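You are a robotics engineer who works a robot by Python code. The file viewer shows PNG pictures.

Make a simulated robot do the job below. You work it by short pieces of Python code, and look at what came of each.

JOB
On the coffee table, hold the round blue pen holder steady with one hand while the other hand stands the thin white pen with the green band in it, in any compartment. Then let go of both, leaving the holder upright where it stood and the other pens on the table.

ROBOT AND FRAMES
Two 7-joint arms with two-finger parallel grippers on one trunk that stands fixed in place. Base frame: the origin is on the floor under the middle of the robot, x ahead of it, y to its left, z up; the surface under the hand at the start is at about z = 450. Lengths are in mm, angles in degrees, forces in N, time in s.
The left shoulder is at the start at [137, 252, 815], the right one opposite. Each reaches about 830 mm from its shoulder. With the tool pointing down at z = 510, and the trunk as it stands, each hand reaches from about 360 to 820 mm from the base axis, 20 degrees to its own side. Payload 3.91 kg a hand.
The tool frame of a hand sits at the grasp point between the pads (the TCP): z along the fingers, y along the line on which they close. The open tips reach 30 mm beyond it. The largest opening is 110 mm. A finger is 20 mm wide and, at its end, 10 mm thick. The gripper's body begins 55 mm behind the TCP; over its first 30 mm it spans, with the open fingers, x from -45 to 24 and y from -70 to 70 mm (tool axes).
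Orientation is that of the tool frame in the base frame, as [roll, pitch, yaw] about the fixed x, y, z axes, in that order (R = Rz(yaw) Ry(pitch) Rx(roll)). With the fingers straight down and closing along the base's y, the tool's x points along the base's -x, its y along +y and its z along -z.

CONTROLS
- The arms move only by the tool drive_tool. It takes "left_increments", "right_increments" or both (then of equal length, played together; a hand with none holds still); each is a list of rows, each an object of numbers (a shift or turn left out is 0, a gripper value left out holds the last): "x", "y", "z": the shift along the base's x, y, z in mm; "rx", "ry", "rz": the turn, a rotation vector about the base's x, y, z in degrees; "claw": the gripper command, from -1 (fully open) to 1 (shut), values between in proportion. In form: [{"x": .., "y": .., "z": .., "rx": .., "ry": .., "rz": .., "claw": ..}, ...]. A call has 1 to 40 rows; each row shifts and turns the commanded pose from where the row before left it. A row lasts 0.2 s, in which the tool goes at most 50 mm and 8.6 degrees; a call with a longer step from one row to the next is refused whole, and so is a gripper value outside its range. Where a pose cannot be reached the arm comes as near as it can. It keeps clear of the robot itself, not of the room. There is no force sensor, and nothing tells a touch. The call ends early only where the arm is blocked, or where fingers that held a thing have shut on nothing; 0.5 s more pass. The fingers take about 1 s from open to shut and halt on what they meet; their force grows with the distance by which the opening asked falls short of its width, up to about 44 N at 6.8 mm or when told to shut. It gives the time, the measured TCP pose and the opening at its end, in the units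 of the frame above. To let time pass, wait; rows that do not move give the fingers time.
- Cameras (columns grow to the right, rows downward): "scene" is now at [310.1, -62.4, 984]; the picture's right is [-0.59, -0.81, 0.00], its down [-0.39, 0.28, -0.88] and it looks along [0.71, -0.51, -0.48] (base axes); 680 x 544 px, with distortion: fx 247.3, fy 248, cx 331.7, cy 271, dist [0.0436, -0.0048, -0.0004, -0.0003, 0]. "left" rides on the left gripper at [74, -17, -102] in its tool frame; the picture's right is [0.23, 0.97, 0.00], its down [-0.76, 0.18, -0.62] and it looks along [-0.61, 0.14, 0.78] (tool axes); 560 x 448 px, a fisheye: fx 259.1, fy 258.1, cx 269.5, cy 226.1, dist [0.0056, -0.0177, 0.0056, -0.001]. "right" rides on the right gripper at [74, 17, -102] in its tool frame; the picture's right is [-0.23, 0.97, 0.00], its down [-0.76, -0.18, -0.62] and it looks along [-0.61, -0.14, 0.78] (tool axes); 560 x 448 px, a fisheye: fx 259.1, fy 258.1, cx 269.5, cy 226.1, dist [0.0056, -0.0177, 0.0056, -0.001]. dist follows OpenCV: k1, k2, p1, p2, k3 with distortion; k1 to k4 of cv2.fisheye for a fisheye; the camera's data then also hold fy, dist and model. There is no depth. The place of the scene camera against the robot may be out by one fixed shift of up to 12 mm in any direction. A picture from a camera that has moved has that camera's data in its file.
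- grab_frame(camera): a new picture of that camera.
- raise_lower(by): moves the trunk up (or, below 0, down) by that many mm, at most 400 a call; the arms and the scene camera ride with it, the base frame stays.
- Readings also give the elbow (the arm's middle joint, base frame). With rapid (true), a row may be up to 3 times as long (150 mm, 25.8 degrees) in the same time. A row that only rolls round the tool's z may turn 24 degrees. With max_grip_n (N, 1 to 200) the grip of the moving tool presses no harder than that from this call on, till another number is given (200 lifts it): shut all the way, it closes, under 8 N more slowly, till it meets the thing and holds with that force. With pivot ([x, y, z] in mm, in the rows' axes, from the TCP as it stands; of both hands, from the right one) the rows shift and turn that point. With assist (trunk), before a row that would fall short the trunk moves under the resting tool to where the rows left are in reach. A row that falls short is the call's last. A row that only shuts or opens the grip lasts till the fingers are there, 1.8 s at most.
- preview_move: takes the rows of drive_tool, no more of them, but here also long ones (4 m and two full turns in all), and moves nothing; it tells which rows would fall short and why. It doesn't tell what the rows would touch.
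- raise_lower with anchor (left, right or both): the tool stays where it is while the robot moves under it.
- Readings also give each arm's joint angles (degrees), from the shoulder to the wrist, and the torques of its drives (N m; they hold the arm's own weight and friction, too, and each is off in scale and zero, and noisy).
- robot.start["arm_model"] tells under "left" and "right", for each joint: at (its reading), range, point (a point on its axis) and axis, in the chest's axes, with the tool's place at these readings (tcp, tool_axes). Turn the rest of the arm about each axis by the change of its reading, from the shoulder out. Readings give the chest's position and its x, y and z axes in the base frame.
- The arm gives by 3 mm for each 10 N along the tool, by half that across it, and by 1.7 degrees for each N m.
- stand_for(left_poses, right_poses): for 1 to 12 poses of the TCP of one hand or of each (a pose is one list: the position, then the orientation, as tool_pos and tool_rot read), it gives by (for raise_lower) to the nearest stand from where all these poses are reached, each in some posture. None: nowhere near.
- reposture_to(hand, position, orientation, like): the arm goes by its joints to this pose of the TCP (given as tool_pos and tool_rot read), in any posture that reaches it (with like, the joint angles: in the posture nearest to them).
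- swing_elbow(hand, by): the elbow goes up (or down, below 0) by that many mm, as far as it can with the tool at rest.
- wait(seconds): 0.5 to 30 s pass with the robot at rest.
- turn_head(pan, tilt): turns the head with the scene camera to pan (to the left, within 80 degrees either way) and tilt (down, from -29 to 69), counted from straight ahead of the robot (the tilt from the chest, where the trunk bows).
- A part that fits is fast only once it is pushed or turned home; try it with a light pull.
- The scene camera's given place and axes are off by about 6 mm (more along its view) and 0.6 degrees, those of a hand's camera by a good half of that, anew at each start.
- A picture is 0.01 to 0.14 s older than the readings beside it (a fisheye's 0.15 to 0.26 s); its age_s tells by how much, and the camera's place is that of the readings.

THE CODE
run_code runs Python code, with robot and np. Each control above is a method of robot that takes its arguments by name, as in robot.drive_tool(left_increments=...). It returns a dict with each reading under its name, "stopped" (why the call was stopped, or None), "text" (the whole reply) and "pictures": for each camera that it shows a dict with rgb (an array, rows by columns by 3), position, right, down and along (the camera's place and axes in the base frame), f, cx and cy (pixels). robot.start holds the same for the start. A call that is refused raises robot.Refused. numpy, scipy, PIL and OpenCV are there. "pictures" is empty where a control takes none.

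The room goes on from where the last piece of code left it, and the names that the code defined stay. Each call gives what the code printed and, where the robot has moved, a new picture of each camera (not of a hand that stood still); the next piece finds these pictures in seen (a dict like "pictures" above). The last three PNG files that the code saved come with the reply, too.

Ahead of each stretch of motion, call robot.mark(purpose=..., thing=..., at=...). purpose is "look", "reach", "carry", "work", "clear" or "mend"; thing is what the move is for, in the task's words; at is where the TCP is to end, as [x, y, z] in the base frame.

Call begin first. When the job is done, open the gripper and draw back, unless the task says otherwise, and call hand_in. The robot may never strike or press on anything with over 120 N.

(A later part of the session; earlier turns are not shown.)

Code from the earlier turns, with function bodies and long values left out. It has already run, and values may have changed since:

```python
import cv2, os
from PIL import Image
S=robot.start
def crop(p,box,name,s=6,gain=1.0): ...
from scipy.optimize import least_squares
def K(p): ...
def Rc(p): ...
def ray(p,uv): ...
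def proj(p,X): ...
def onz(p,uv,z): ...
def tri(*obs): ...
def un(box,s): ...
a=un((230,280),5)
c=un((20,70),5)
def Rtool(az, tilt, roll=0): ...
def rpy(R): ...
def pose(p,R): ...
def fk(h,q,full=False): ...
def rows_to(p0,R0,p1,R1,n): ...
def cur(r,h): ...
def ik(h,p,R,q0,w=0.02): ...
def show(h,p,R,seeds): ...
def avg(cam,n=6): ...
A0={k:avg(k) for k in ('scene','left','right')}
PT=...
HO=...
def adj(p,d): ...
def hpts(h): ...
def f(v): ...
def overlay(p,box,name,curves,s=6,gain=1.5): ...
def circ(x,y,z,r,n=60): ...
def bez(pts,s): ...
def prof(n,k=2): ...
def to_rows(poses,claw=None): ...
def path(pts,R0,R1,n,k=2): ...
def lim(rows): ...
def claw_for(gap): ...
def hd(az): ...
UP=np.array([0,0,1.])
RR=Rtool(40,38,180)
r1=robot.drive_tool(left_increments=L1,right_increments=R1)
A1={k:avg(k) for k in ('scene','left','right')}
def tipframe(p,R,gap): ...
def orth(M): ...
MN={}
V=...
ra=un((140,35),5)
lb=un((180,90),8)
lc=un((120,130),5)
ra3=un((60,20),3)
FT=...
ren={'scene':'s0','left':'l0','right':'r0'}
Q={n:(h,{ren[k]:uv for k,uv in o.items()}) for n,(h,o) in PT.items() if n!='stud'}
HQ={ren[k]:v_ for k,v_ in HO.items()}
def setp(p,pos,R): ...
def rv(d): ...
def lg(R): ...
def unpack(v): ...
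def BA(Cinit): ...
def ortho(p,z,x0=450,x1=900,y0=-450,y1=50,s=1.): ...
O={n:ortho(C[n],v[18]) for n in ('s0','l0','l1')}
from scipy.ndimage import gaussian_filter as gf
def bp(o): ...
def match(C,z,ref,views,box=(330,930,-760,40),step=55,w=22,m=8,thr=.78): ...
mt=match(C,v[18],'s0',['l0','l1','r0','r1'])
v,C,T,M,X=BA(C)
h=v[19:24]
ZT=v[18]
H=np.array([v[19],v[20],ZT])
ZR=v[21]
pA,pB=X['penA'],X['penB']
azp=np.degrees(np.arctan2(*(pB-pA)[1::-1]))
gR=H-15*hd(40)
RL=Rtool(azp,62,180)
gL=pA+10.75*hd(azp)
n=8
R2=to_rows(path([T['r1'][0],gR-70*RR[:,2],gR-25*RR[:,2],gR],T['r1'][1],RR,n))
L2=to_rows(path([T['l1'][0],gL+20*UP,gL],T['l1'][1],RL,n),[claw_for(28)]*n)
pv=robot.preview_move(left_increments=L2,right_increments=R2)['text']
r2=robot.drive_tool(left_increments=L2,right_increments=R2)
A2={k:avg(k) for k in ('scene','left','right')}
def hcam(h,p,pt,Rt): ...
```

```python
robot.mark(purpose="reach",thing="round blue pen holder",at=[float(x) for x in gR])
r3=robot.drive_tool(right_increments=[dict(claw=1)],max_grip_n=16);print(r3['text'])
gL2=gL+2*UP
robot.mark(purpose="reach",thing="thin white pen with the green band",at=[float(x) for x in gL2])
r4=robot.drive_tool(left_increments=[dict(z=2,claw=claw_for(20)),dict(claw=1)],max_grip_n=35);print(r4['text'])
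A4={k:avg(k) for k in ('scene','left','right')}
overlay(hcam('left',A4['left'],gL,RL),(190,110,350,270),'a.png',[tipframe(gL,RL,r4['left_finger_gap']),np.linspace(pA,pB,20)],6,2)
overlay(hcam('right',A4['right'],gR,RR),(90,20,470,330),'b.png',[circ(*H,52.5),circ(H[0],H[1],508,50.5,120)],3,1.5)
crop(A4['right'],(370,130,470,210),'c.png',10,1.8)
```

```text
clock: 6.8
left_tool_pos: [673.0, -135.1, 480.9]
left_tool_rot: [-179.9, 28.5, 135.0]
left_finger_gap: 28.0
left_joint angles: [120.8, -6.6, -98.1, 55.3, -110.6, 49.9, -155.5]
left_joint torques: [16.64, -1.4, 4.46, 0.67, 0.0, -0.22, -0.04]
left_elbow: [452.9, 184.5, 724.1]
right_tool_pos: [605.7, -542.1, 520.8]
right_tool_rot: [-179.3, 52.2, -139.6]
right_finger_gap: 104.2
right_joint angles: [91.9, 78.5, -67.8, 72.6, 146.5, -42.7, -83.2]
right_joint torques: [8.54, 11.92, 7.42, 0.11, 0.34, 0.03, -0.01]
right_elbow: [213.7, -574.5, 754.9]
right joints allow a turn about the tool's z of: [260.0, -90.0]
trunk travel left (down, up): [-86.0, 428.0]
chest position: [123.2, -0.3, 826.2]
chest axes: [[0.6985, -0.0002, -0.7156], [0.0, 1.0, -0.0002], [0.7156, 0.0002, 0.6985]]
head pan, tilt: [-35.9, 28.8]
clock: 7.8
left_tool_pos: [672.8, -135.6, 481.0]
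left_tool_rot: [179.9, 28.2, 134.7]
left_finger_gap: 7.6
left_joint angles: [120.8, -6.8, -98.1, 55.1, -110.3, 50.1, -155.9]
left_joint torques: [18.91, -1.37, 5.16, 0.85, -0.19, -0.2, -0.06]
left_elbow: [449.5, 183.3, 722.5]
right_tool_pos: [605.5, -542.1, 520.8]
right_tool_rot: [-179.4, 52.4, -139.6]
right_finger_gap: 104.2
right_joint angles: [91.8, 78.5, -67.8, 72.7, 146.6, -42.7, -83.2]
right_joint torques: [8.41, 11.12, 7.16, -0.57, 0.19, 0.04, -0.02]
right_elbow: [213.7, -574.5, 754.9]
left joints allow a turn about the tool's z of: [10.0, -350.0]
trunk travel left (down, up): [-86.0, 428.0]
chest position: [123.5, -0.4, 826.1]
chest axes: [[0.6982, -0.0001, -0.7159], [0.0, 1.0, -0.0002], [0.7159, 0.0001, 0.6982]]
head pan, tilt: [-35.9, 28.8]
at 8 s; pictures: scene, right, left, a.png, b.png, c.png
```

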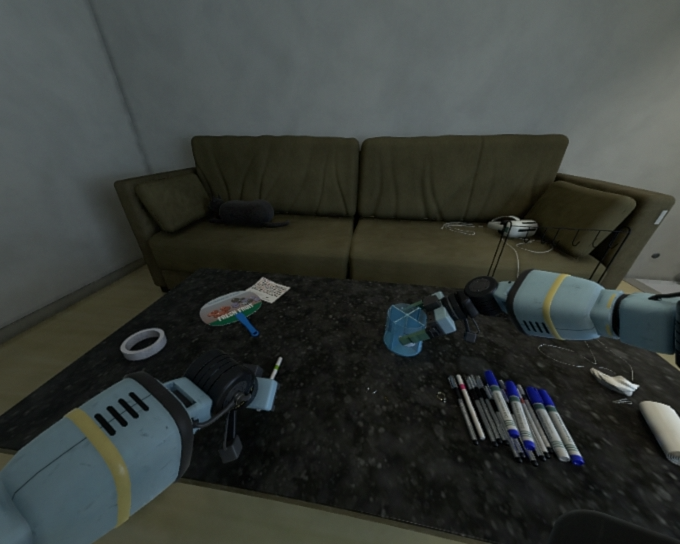

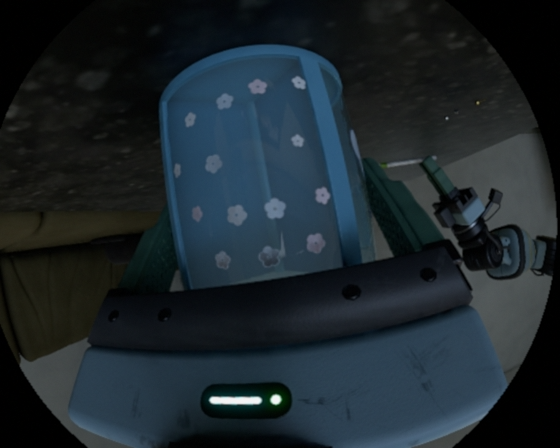

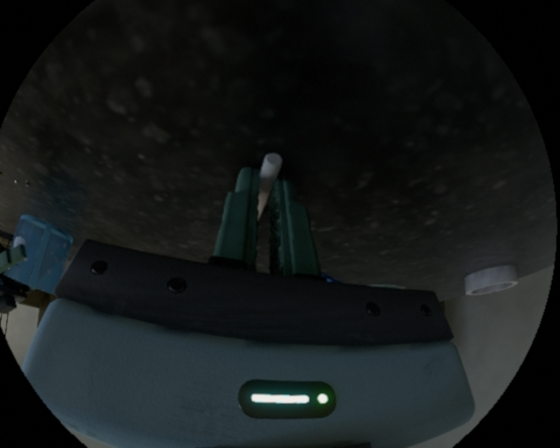

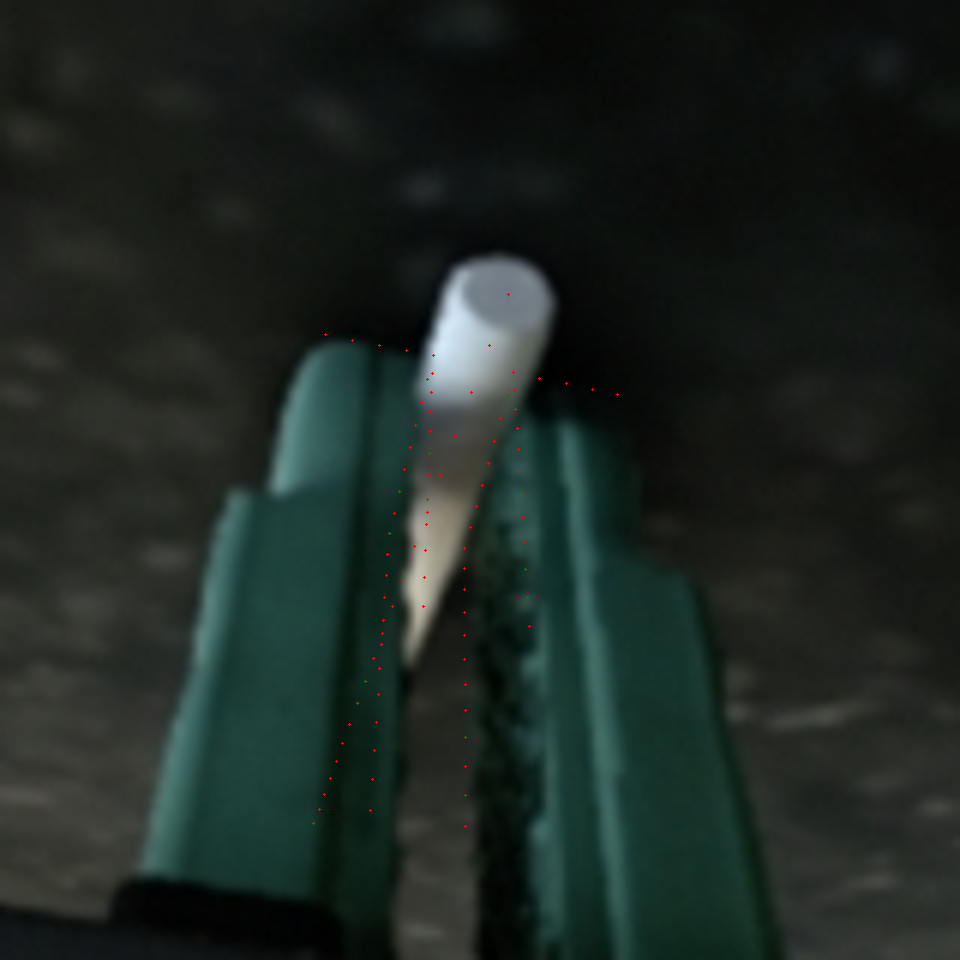

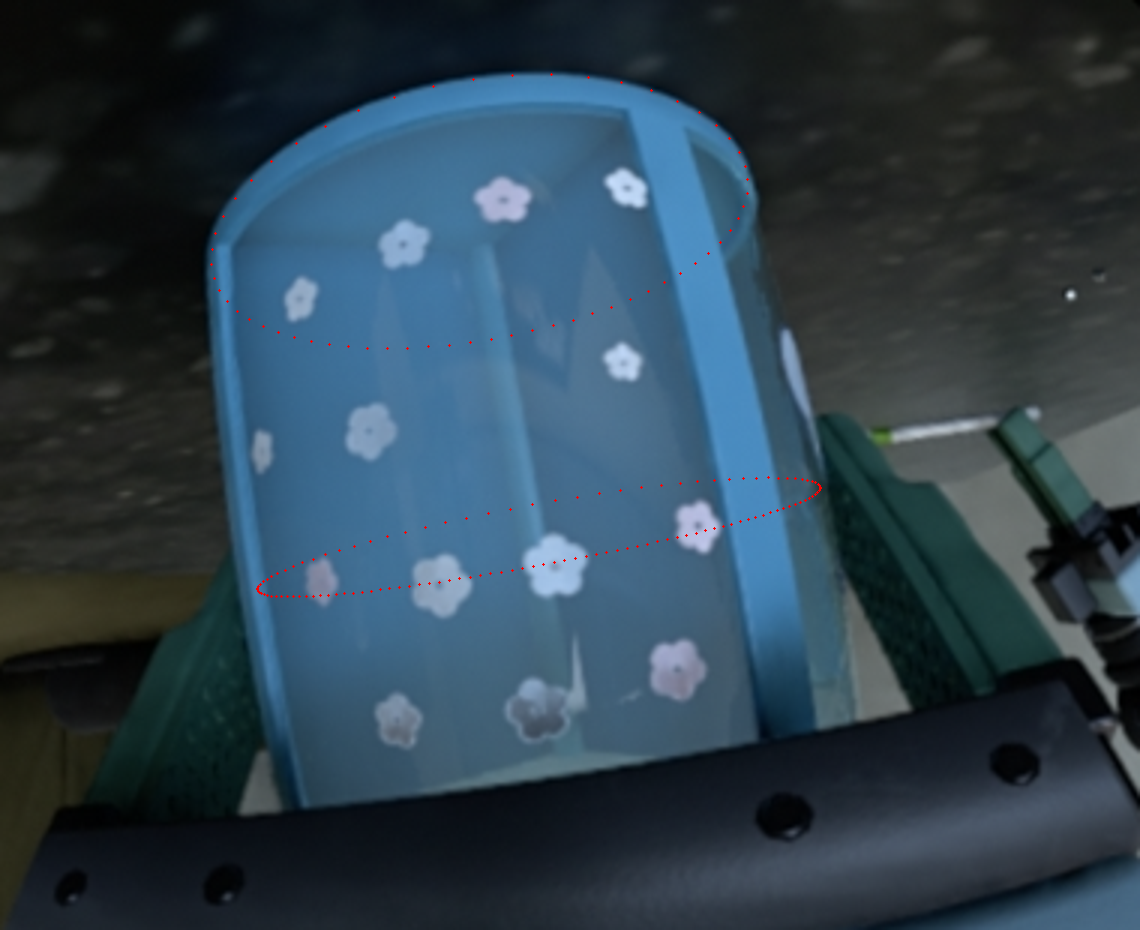

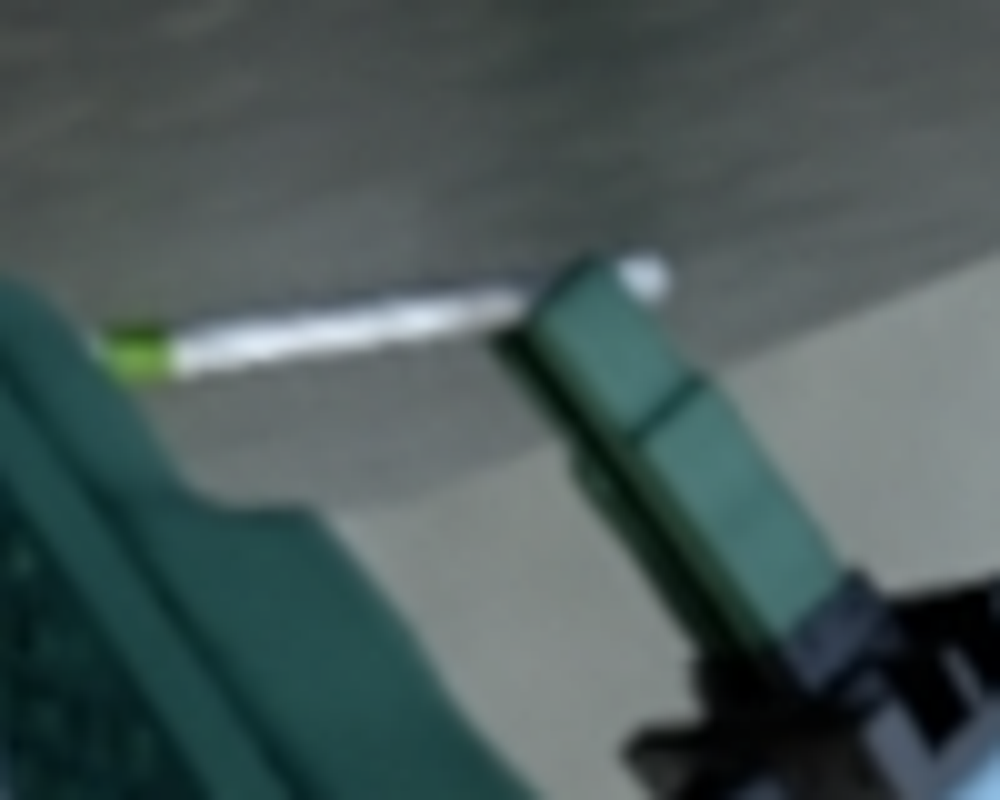

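```python
penT=[RL.T@(pA-gL),RL.T@(pB-gL)];print(penT)
W=np.array([590,-250,ZT]);wR=gR+W-H
RI=Rtool(-80,28,0);comp=W+29*hd(46)
tipT=comp.copy();tipT[2]=ZR+22
aboveL=tipT-RI@penT[1];print('aboveL',aboveL,'pen dir',RI@(penT[1]-penT[0]))
n=24
ss=prof(n,2);sr=np.r_[0,prof(n-1,2)]
ctl=[gL,gL+170*UP,aboveL+[25,25,55],aboveL]
LP=[(bez(ctl,s),Rtool(azp+(-80-azp)*u,62-34*u,180-180*u)) for s,u in zip(ss,sr)]
RP=path([gR,gR+36*UP,wR+36*UP,wR],RR,RR,n-2);RP+= [RP[-1]]*2
L3,R3=to_rows(LP),to_rows(RP);print(lim(L3),lim(R3))
for (p,R),(q,_) in zip(LP,RP):
    tip=p+R@penT[1];hc=q+H-gR
    print(tip,'holder',hc,'tip over rim %.0f'%(tip[2]-hc[2]-98),'cam',p+R@MN['left'][0])
print(robot.preview_move(left_increments=L3+[dict(z=-115)],right_increments=R3+[dict(z=0)])['text'])
```

```text
[array([22.24,  0.  , 18.93]), array([-102.32,    0.  ,   84.83])]
aboveL [ 605.48 -202.68  697.57] pen dir [  -0.05    0.28 -140.91]
(np.float64(21.903277176542943), np.float64(8.022756550394051)) (np.float64(21.419582332349695), np.float64(0.0))
[ 764.17 -225.57  452.64] holder [ 617.46 -535.21  447.11] tip over rim -92 cam [579.79 -65.79 534.83]
[ 764.14 -225.6   460.32] holder [ 617.44 -534.97  448.88] tip over rim -87 cam [579.76 -65.82 542.51]
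[ 766.75 -223.25  476.57] holder [ 617.26 -533.14  452.24] tip over rim -74 cam [577.8  -67.96 556.97]
[ 771.35 -218.57  500.4 ] holder [ 616.69 -527.22  456.83] tip over rim -54 cam [573.91 -72.65 577.9 ]
[ 777.27 -211.08  523.26] holder [ 615.79 -517.88  460.88] tip over rim -36 cam [568.79 -79.95 598.23]
[ 781.67 -203.55  543.81] holder [ 614.6  -505.55  464.39] tip over rim -19 cam [564.23 -87.75 618.56]
[ 784.52 -196.18  561.9 ] holder [ 613.17 -490.64  467.36] tip over rim -3 cam [560.28 -95.83 638.87]
[ 785.81 -189.21  577.46] holder [ 611.53 -473.6   469.79] tip over rim 10 cam [ 557.   -103.99  659.09]
[ 785.53 -182.83  590.43] holder [ 609.72 -454.85  471.68] tip over rim 21 cam [ 554.44 -112.01  679.11]
[ 783.66 -177.26  600.84] holder [ 607.79 -434.81  473.03] tip over rim 30 cam [ 552.64 -119.7   698.8 ]
[ 780.21 -172.68  608.73] holder [ 605.78 -413.92  473.84] tip over rim 37 cam [ 551.63 -126.88  717.99]
[ 775.18 -169.26  614.21] holder [ 603.73 -392.6   474.11] tip over rim 42 cam [ 551.47 -133.41  736.47]
[ 768.58 -167.15  617.42] holder [ 601.68 -371.28  473.84] tip over rim 46 cam [ 552.16 -139.14  754.01]
[ 760.44 -166.44  618.54] holder [ 599.67 -350.39  473.03] tip over rim 48 cam [ 553.74 -144.    770.37]
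[ 750.77 -167.2   617.8 ] holder [ 597.74 -330.36  471.68] tip over rim 48 cam [ 556.21 -147.9   785.29]
[ 739.63 -169.44  615.42] holder [ 595.93 -311.6   469.79] tip over rim 48 cam [ 559.56 -150.83  798.47]
[ 727.09 -173.15  611.66] holder [ 594.29 -294.56  467.36] tip over rim 46 cam [ 563.79 -152.79  809.66]
[ 713.21 -178.25  606.79] holder [ 592.86 -279.66  464.39] tip over rim 44 cam [ 568.86 -153.8   818.56]
[ 698.12 -184.64  601.07] holder [ 591.67 -267.33  460.88] tip over rim 42 cam [ 574.71 -153.93  824.91]
[ 681.95 -192.14  594.73] holder [ 590.77 -257.99  456.83] tip over rim 40 cam [ 581.28 -153.28  828.48]
[ 664.86 -200.57  588.02] holder [ 590.2  -252.07  452.24] tip over rim 38 cam [ 588.47 -151.95  829.03]
[ 647.04 -209.72  581.13] holder [ 590.02 -250.24  448.88] tip over rim 34 cam [ 596.18 -150.08  826.36]
[ 628.72 -219.33  574.22] holder [ 590.   -250.    447.11] tip over rim 29 cam [ 604.28 -147.8   820.33]
[ 616.35 -225.86  569.66] holder [ 590.   -250.    447.11] tip over rim 25 cam [ 609.82 -146.12  814.37]
[ 610.15 -229.14  567.41] holder [ 590.   -250.    447.11] tip over rim 22 cam [ 612.62 -145.25  810.79]
every row is in reach
at 8 s; pictures: scene
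```

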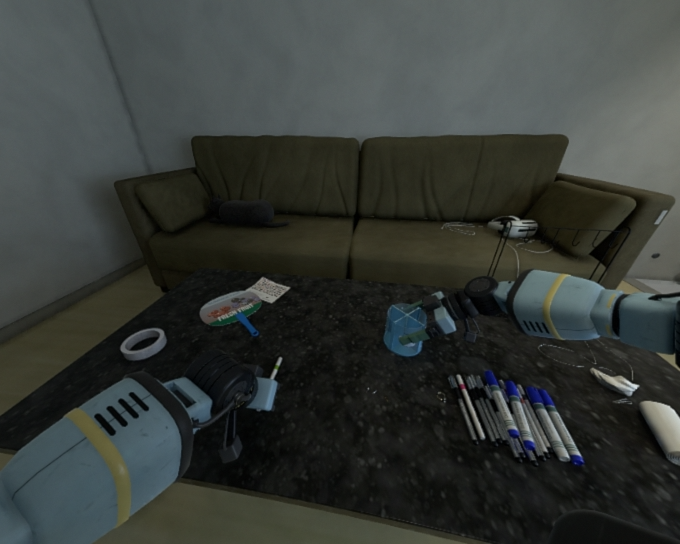

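```python
robot.mark(purpose="carry",thing="thin white pen with the green band, to above the round blue pen holder, which the right hand brings into reach and holds",at=[float(x) for x in aboveL])
r5=robot.drive_tool(left_increments=L3,right_increments=R3);print(r5['text'],r5['stopped'])
A5={k:avg(k) for k in ('scene','left','right')}
def scam(p): return setp(p,p['position']+v[:3],rv(v[3:6])@Rc(p))
def holder_curves(c):
    return [circ(*c,53),circ(c[0],c[1],ZR,51.5)]+[np.linspace(c+52*hd(k+1)+(ZR-ZT)*UP,c-52*hd(k+1)+(ZR-ZT)*UP,20) for k in (0,90)]
pen=np.linspace(aboveL+RI@penT[0],aboveL+RI@penT[1],20)
overlay(scam(A5['scene']),(230,220,430,430),'a.png',holder_curves(W)+[pen],5,1.5)
overlay(hcam('left',A5['left'],aboveL,RI),(140,120,400,340),'b.png',holder_curves(W)+[pen],4,1.8)
overlay(hcam('right',A5['right'],wR,RR),(90,20,470,330),'c.png',holder_curves(W)+[pen],3,1.5)
```

```text
clock: 10.0
left_tool_pos: [657.0, -148.1, 636.3]
left_tool_rot: [-144.3, 18.8, -170.7]
left_finger_gap: 0.3
left_joint angles: [126.7, 2.2, -83.1, 75.1, -112.2, 55.8, -101.6]
left_joint torques: [19.8, -0.85, 7.66, 1.18, -0.09, -0.73, -0.13]
left_elbow: [466.7, 236.1, 765.7]
right_tool_pos: [596.7, -442.1, 548.5]
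right_tool_rot: [-179.3, 52.3, -139.6]
right_finger_gap: 104.2
right_joint angles: [98.9, 82.9, -75.3, 96.3, 130.2, -27.5, -60.6]
right_joint torques: [9.5, 8.89, 9.59, 0.3, 0.37, 0.39, -0.02]
right_elbow: [196.0, -579.6, 779.0]
left joints allow a turn about the tool's z of: [70.0, -280.0]
right joints allow a turn about the tool's z of: [240.0, -110.0]
trunk travel left (down, up): [-85.0, 429.0]
chest position: [123.6, -1.1, 827.8]
chest axes: [[0.6987, 0.0, -0.7154], [0.0001, 1.0, 0.0001], [0.7154, -0.0001, 0.6987]]
head pan, tilt: [-35.9, 28.8]
stopped in row 10 (left hand): the held thing left the tool; the commanded pose is now the measured one stopped in row 10 (left hand): the held thing left the tool; the commanded pose is now the measured one
at 10 s; pictures: scene, right, left, a.png, b.png, c.png
```

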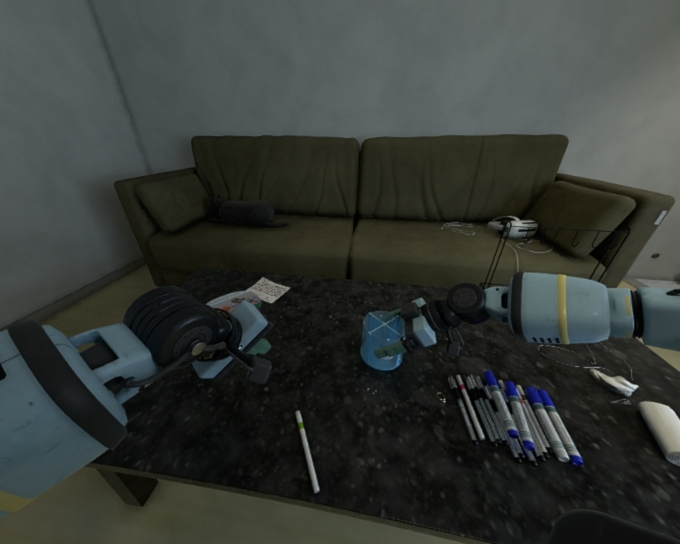

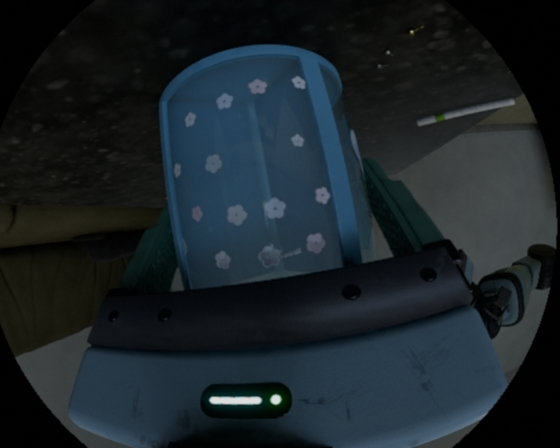

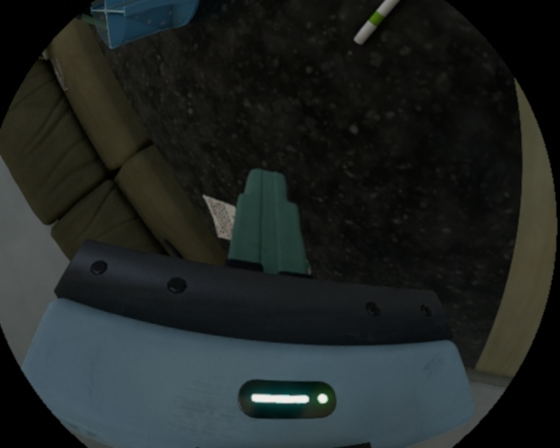

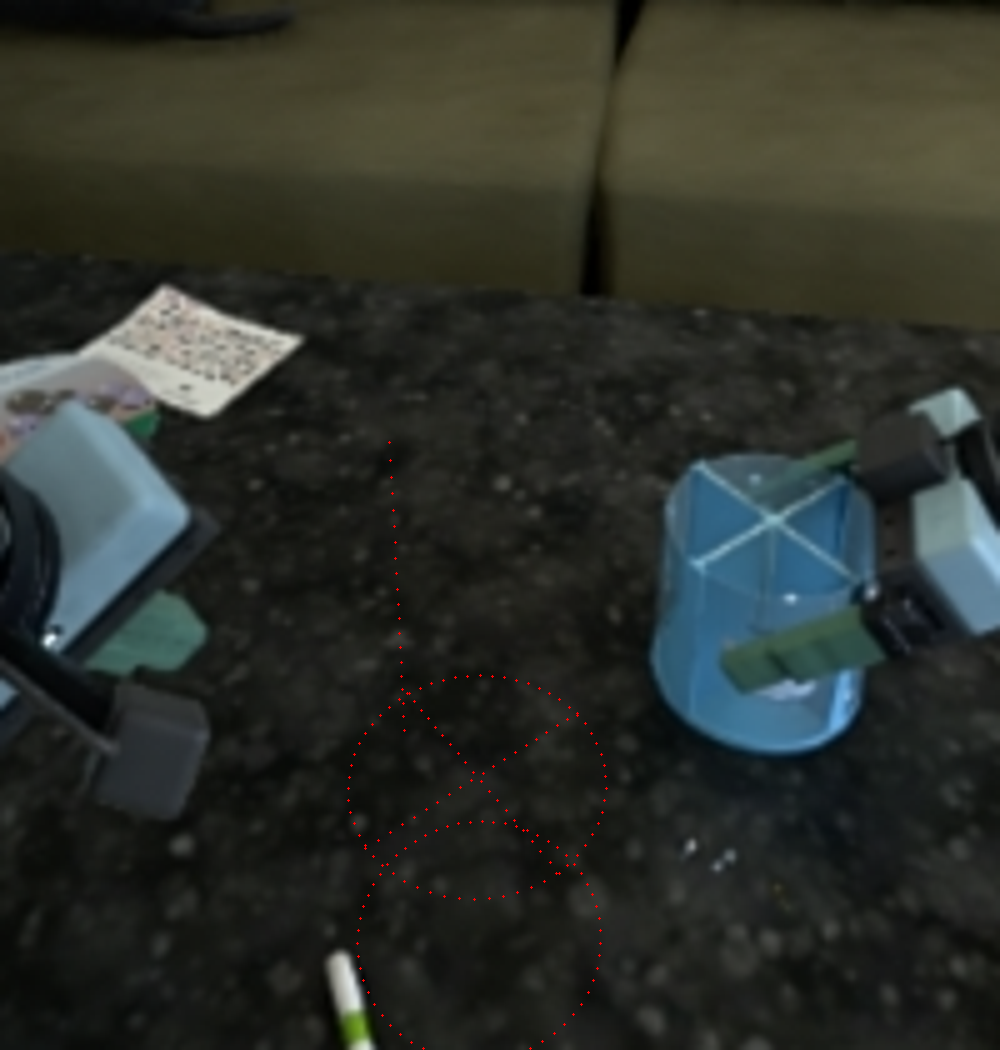

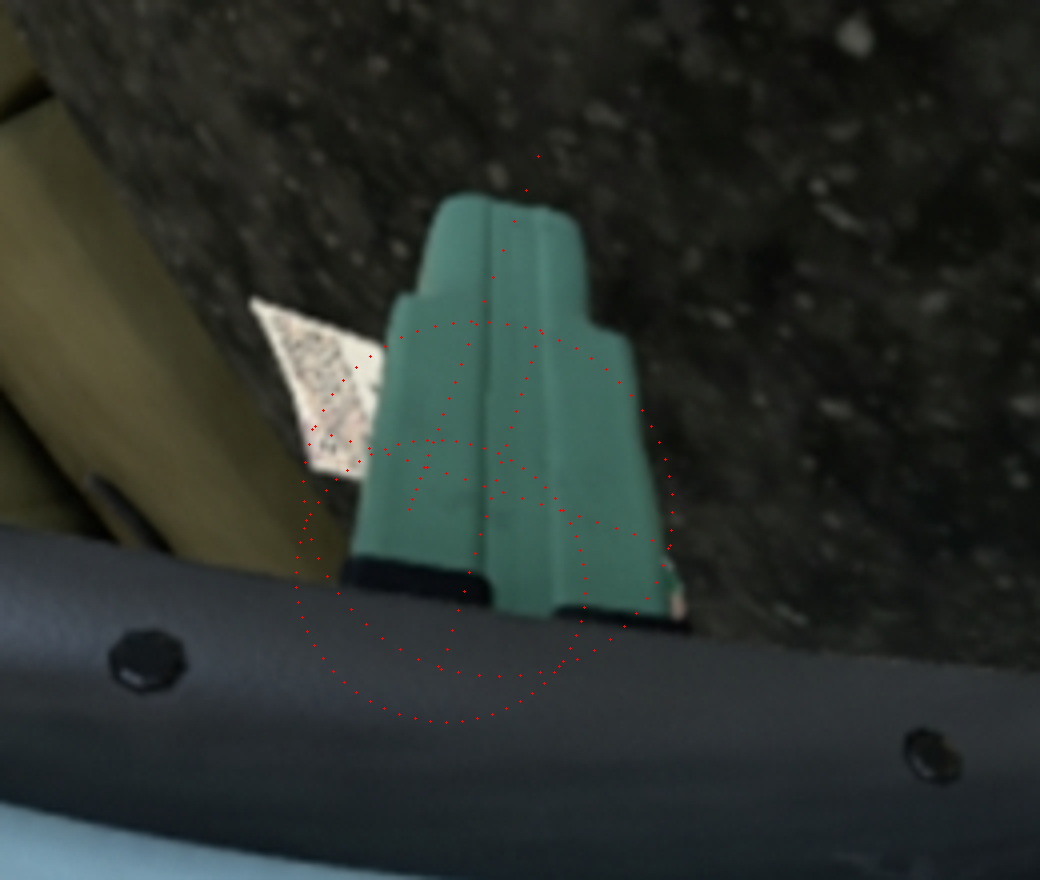

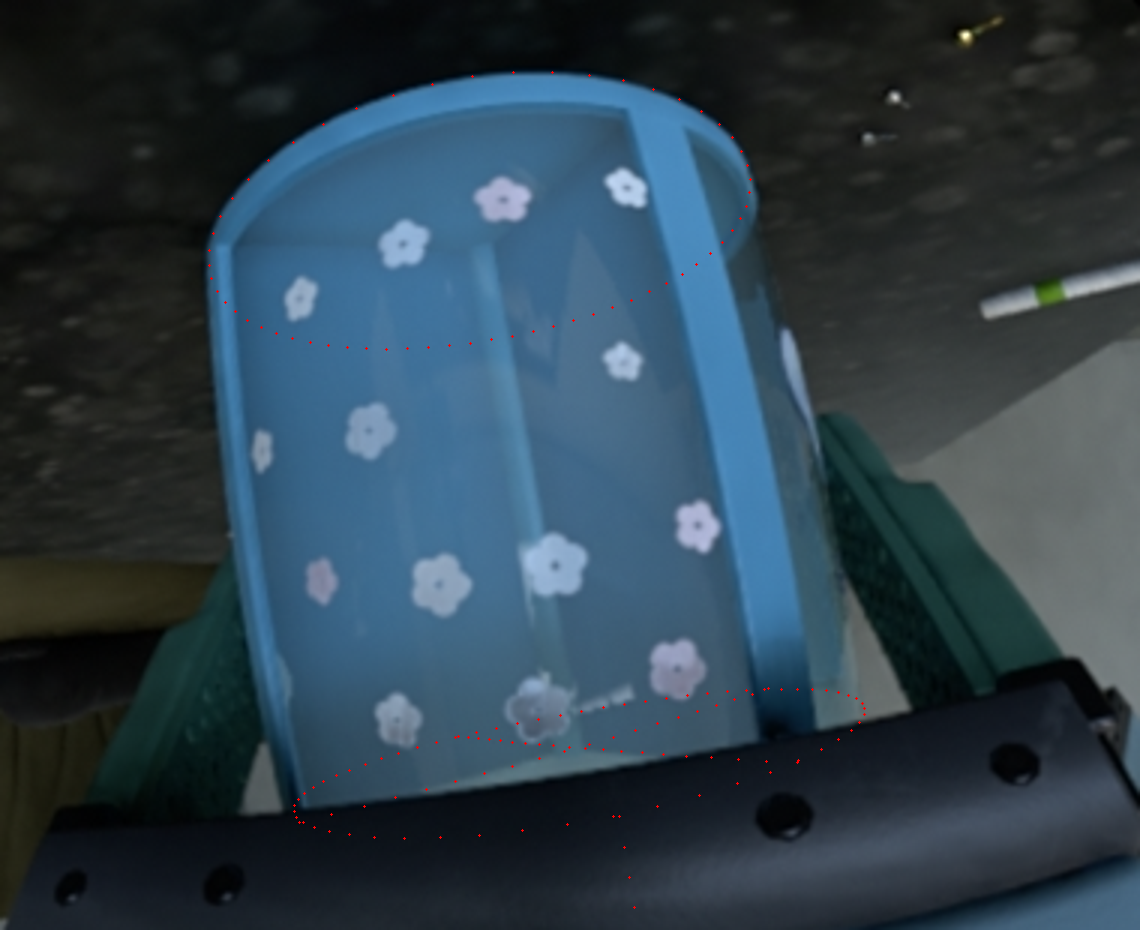

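```python
A5={k:avg(k) for k in ('scene','left','right')}
crop(A5['scene'],(260,395,360,515),'a.png',8,1.5)
crop(A5['right'],(400,80,530,140),'b.png',9,1.6)
crop(A5['left'],(330,0,430,70),'c.png',9,1.5)
```

```text
at 10 s; pictures: a.png, b.png, c.png
```

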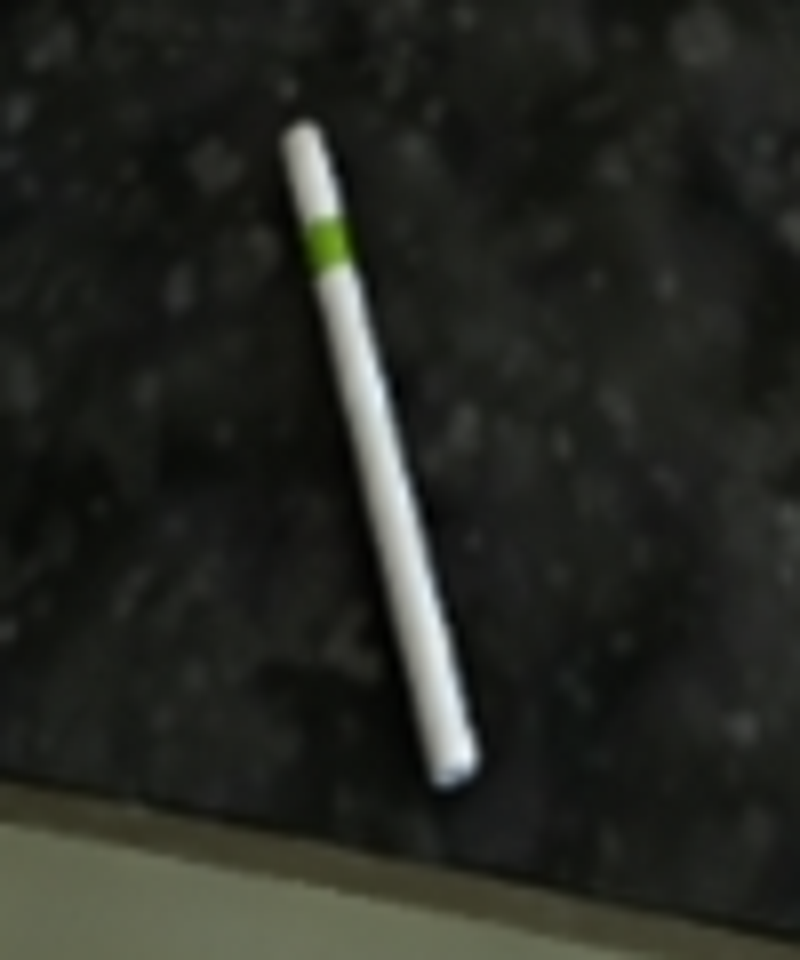

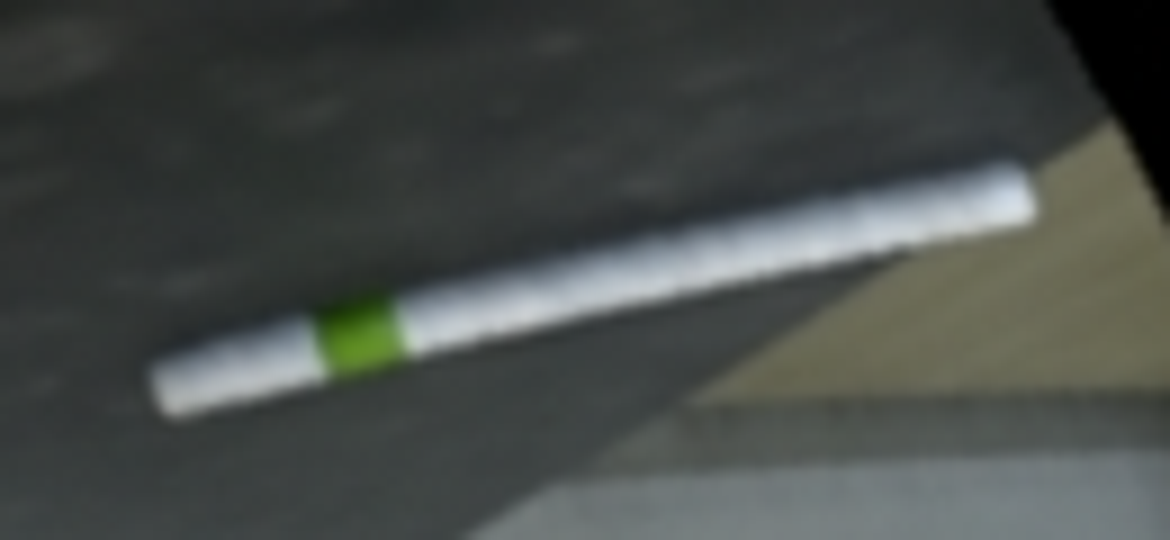

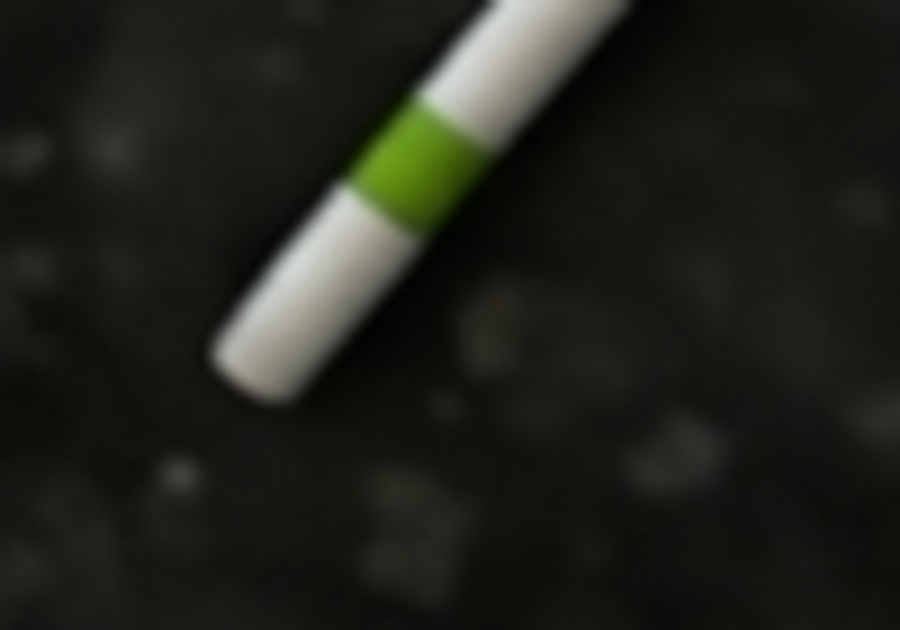

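```python
sa=un((260,395),8);rb=un((400,80),9);lc5=un((330,0),9)
s5=scam(A5['scene']);r5c=hcam('right',A5['right'],*cur(r5,'right'));l5=hcam('left',A5['left'],*cur(r5,'left'))
pA=onz(s5,sa(456,775),ZT+5.3);pB=onz(s5,sa(301,128),ZT+5.3)
print(pA,pB,np.linalg.norm(pA-pB),onz(l5,lc5(250,380),ZT+5.3))
print(tri((s5,sa(456,775)),(r5c,rb(1027,190))),tri((s5,sa(301,128)),(r5c,rb(160,393)),(l5,lc5(250,380))))
print('edge',onz(s5,sa(0,780),ZT),onz(s5,sa(800,935),ZT))
azp=np.degrees(np.arctan2(*(pB-pA)[1::-1]));print(azp)
pl,Rl=cur(r5,'left');pr,Rr=cur(r5,'right')
for s0 in (30,38):
  for t in (90,87,84,80):
    RL=Rtool(azp,t,180);tip=pA+s0*hd(azp);tip[2]=ZT+2.5;gL=tip-30*RL[:,2]
    RI=Rtool(-75,90-t,0);iL=W+29*hd(46)+115*UP-25*RI[:,2]
    Lp=[(pl,Rl),(gL+50*UP,RL),(gL,RL),(gL+40*UP,RL)]+[(bez([gL+40*UP,gL+[30,0,150],iL+125*UP],u),Rtool(azp+(-75-azp)*u,t+(90-2*t)*u,180-180*u)) for u in (.25,.5,.75,1)]+[(iL,RI)]
    Rp=[(pr,Rr)]*5+[(wR+20*UP,Rr)]+[(wR,Rr)]*3
    print(s0,t,robot.preview_move(left_increments=to_rows(Lp),right_increments=to_rows(Rp))['text'],ik('left',gL,RL,np.array(r4['left_joint angles'])))
```

```text
[ 478.2  -154.83  452.41] [ 613.78 -193.52  452.41] 140.98974671186457 [ 613.5  -193.65  452.41]
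(array([ 477.89, -154.4 ,  454.67]), [0.4, 0.4]) (array([ 612.22, -192.6 ,  455.88]), [0.4, 0.1, 0.4])
edge [535.16 -79.8  447.11] [ 420.21 -197.27  447.11]
-15.928662854661752
30 90 every row is in reach (array([ 121.62,  -16.16, -100.21,   64.13,  -99.55,   78.66, -113.49]), 0.00799824580824175)
30 87 every row is in reach (array([ 121.95,  -15.12, -100.88,   67.71, -102.53,   77.4 , -110.27]), 0.009132852451074785)
30 84 every row is in reach (array([ 122.01,  -14.19, -101.33,   71.  , -105.96,   76.55, -107.13]), 0.010290191326198662)
30 80 every row is in reach (array([ 121.61,  -13.08, -101.59,   74.99, -111.16,   76.14, -103.17]), 0.011762487238532765)
38 90 left hand would fall short: row 2, 3 (row 2: the arm would meet the robot's body; short by 13.0 mm and 0.0 degrees; another posture of the arm reaches the last pose; with assist the robot looks for a place from which the rows are in reach) (array([ 121.4 ,  -16.98,  -99.8 ,   61.47,  -99.46,   78.75, -115.38]), 0.007455926944720884)
38 87 every row is in reach (array([ 121.79,  -15.85, -100.55,   65.23, -102.3 ,   77.35, -112.08]), 0.008595174991598375)
38 84 every row is in reach (array([ 121.93,  -14.84, -101.08,   68.67, -105.59,   76.35, -108.86]), 0.009775226380823442)
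38 80 every row is in reach (array([ 121.65,  -13.66, -101.45,   72.82, -110.66,   75.72, -104.79]), 0.011310070594062676)
at 10 s; pictures: scene
```

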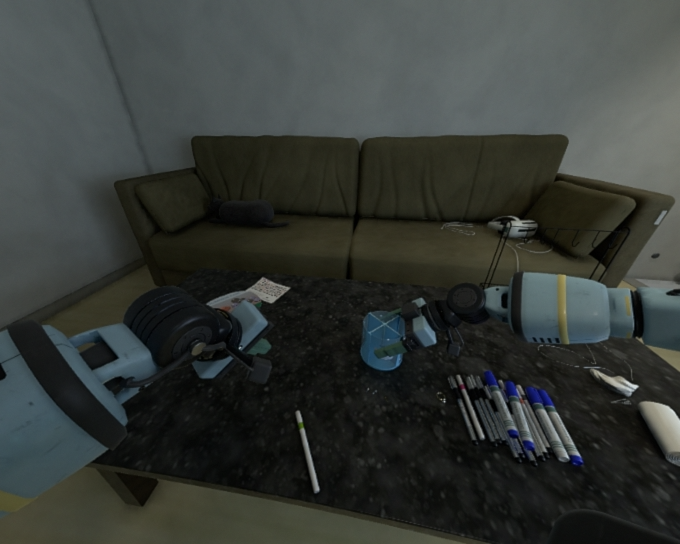

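```python
pA=np.array([477.9,-154.5,454.7]);pB=pA+141*hd(azp)
TP=88.5;RL=Rtool(azp,TP,180);tip=pA+34*hd(azp);tip[2]=450.0;gL=tip-30*RL[:,2]
hov=gL+12*UP;n=11
L4=to_rows(path([pl,hov+[20,0,70],hov+35*UP,hov],Rl,RL,n),[claw_for(28)]*n);print(lim(L4))
pv=robot.preview_move(left_increments=L4+[dict(z=-13)])['text'];print(pv);assert pv.startswith('every')
robot.mark(purpose="mend",thing="thin white pen with the green band",at=[float(x) for x in hov])
r6=robot.drive_tool(left_increments=L4);print(r6['text'],hov)
A6={k:avg(k) for k in ('scene','left','right')}
l6=hcam('left',A6['left'],*cur(r6,'left'))
overlay(l6,(190,70,350,270),'a.png',[tipframe(*cur(r6,'left'),28),np.linspace(pA,pB,20)],6,2)
overlay(hcam('right',A6['right'],*cur(r6,'right')),(400,70,550,170),'b.png',[tipframe(*cur(r6,'left'),28),np.linspace(pA,pB,20)],8,1.8)
```

```text
(np.float64(37.755718224775414), np.float64(4.78818920444593))
every row is in reach
clock: 13.2
left_tool_pos: [508.4, -164.5, 491.1]
left_tool_rot: [179.8, 1.3, 164.1]
left_finger_gap: 28.0
left_joint angles: [118.4, -15.5, -93.5, 65.5, -107.0, 83.9, -113.3]
left_joint torques: [17.06, -2.65, 6.33, 1.92, -0.06, -0.02, -0.04]
left_elbow: [436.2, 132.8, 719.0]
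right_tool_pos: [596.5, -442.2, 548.7]
right_tool_rot: [-179.4, 52.3, -139.6]
right_finger_gap: 104.2
right_joint angles: [98.8, 83.0, -75.2, 96.2, 130.4, -27.6, -60.7]
right_joint torques: [9.5, 8.82, 9.32, 0.42, 0.3, 0.47, 0.0]
right_elbow: [196.0, -579.6, 779.0]
left joints allow a turn about the tool's z of: [10.0, -220.0]
trunk travel left (down, up): [-85.0, 429.0]
chest position: [123.4, -1.1, 827.7]
chest axes: [[0.6989, 0.0001, -0.7153], [0.0, 1.0, 0.0002], [0.7153, -0.0001, 0.6989]]
head pan, tilt: [-35.9, 28.8] [ 509.84 -163.62  491.99]
at 13 s; pictures: scene, left, a.png, b.png
```

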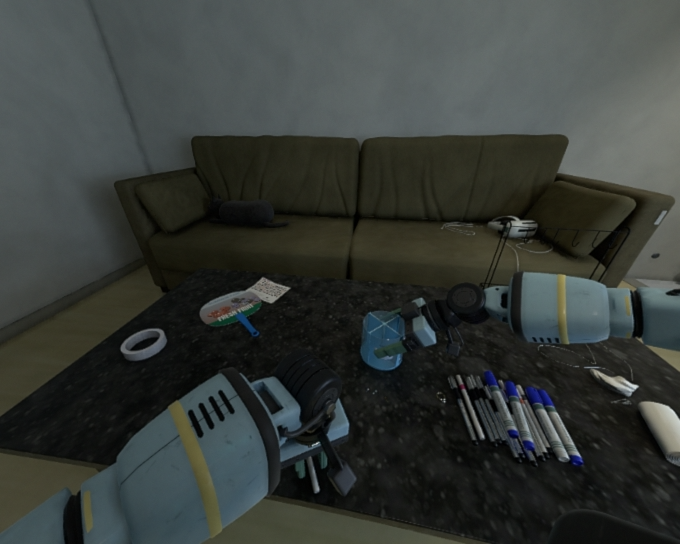

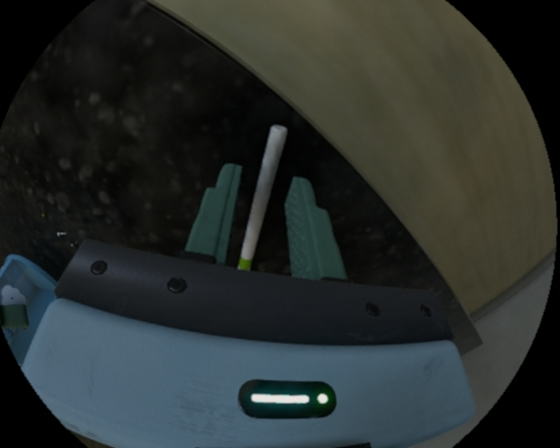

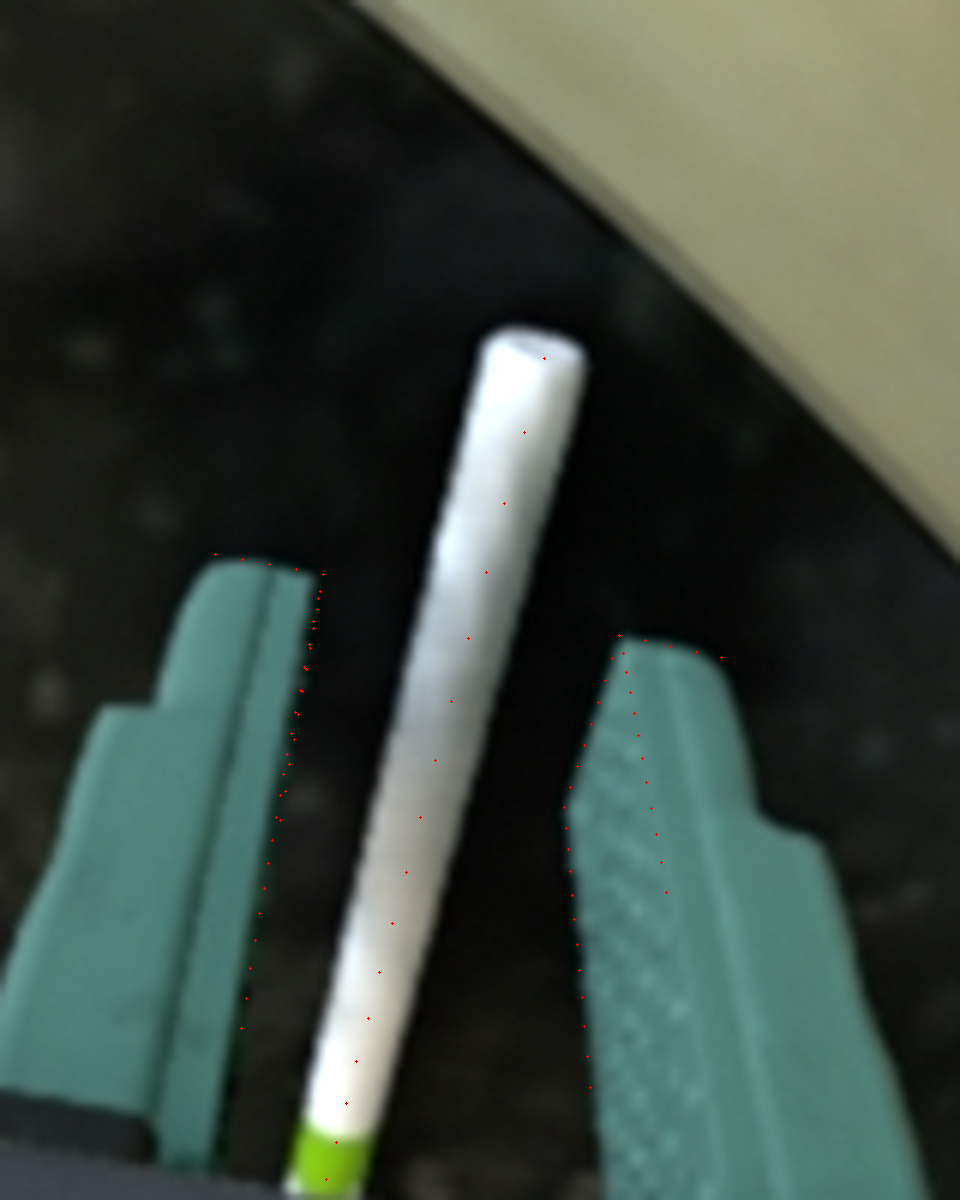

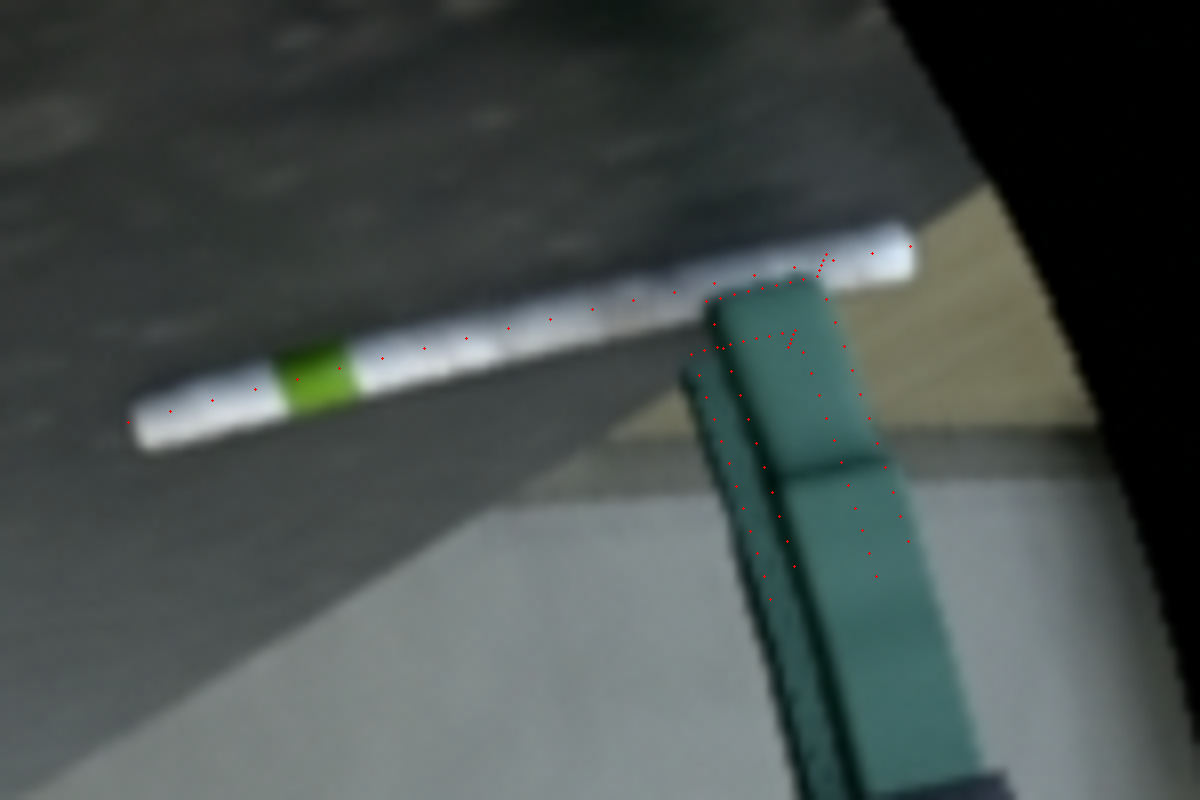

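```python
p6,R6=cur(r6,'left')
d=-12.4*UP-0.9*RL[:,1]+1.0*hd(azp)
robot.mark(purpose="mend",thing="thin white pen with the green band",at=[float(x) for x in p6+d])
r7=robot.drive_tool(left_increments=[dict(x=d[0]*k,y=d[1]*k,z=d[2]*k,claw=claw_for(20)) for k in (.5,.33,.17)]);print(r7['text'])
A7={k:avg(k) for k in ('left','right')}
overlay(hcam('left',A7['left'],*cur(r7,'left')),(190,70,350,270),'a.png',[tipframe(*cur(r7,'left'),20),np.linspace(pA,pB,20)],6,2)
overlay(hcam('right',A7['right'],*cur(r7,'right')),(400,70,550,170),'b.png',[tipframe(*cur(r7,'left'),20),np.linspace(pA,pB,20)],8,1.8)
```

```text
clock: 14.3
left_tool_pos: [510.9, -166.9, 478.8]
left_tool_rot: [179.9, 1.3, 164.1]
left_finger_gap: 19.8
left_joint angles: [114.9, -16.0, -90.7, 63.7, -111.4, 85.2, -115.1]
left_joint torques: [15.3, -2.58, 5.26, 1.98, -0.15, -0.01, -0.07]
left_elbow: [428.6, 131.0, 703.1]
right_tool_pos: [596.4, -442.2, 548.7]
right_tool_rot: [-179.4, 52.3, -139.6]
right_finger_gap: 104.2
right_joint angles: [98.8, 82.9, -75.2, 96.2, 130.4, -27.6, -60.7]
right_joint torques: [9.61, 8.77, 9.21, 0.63, 0.29, 0.48, 0.04]
right_elbow: [196.0, -579.6, 779.0]
left joints allow a turn about the tool's z of: [10.0, -170.0]
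trunk travel left (down, up): [-85.0, 429.0]
chest position: [123.3, -1.0, 827.8]
chest axes: [[0.699, 0.0, -0.7151], [0.0, 1.0, 0.0], [0.7151, 0.0, 0.699]]
head pan, tilt: [-35.9, 28.8]
at 14 s; pictures: scene, left, a.png, b.png
```

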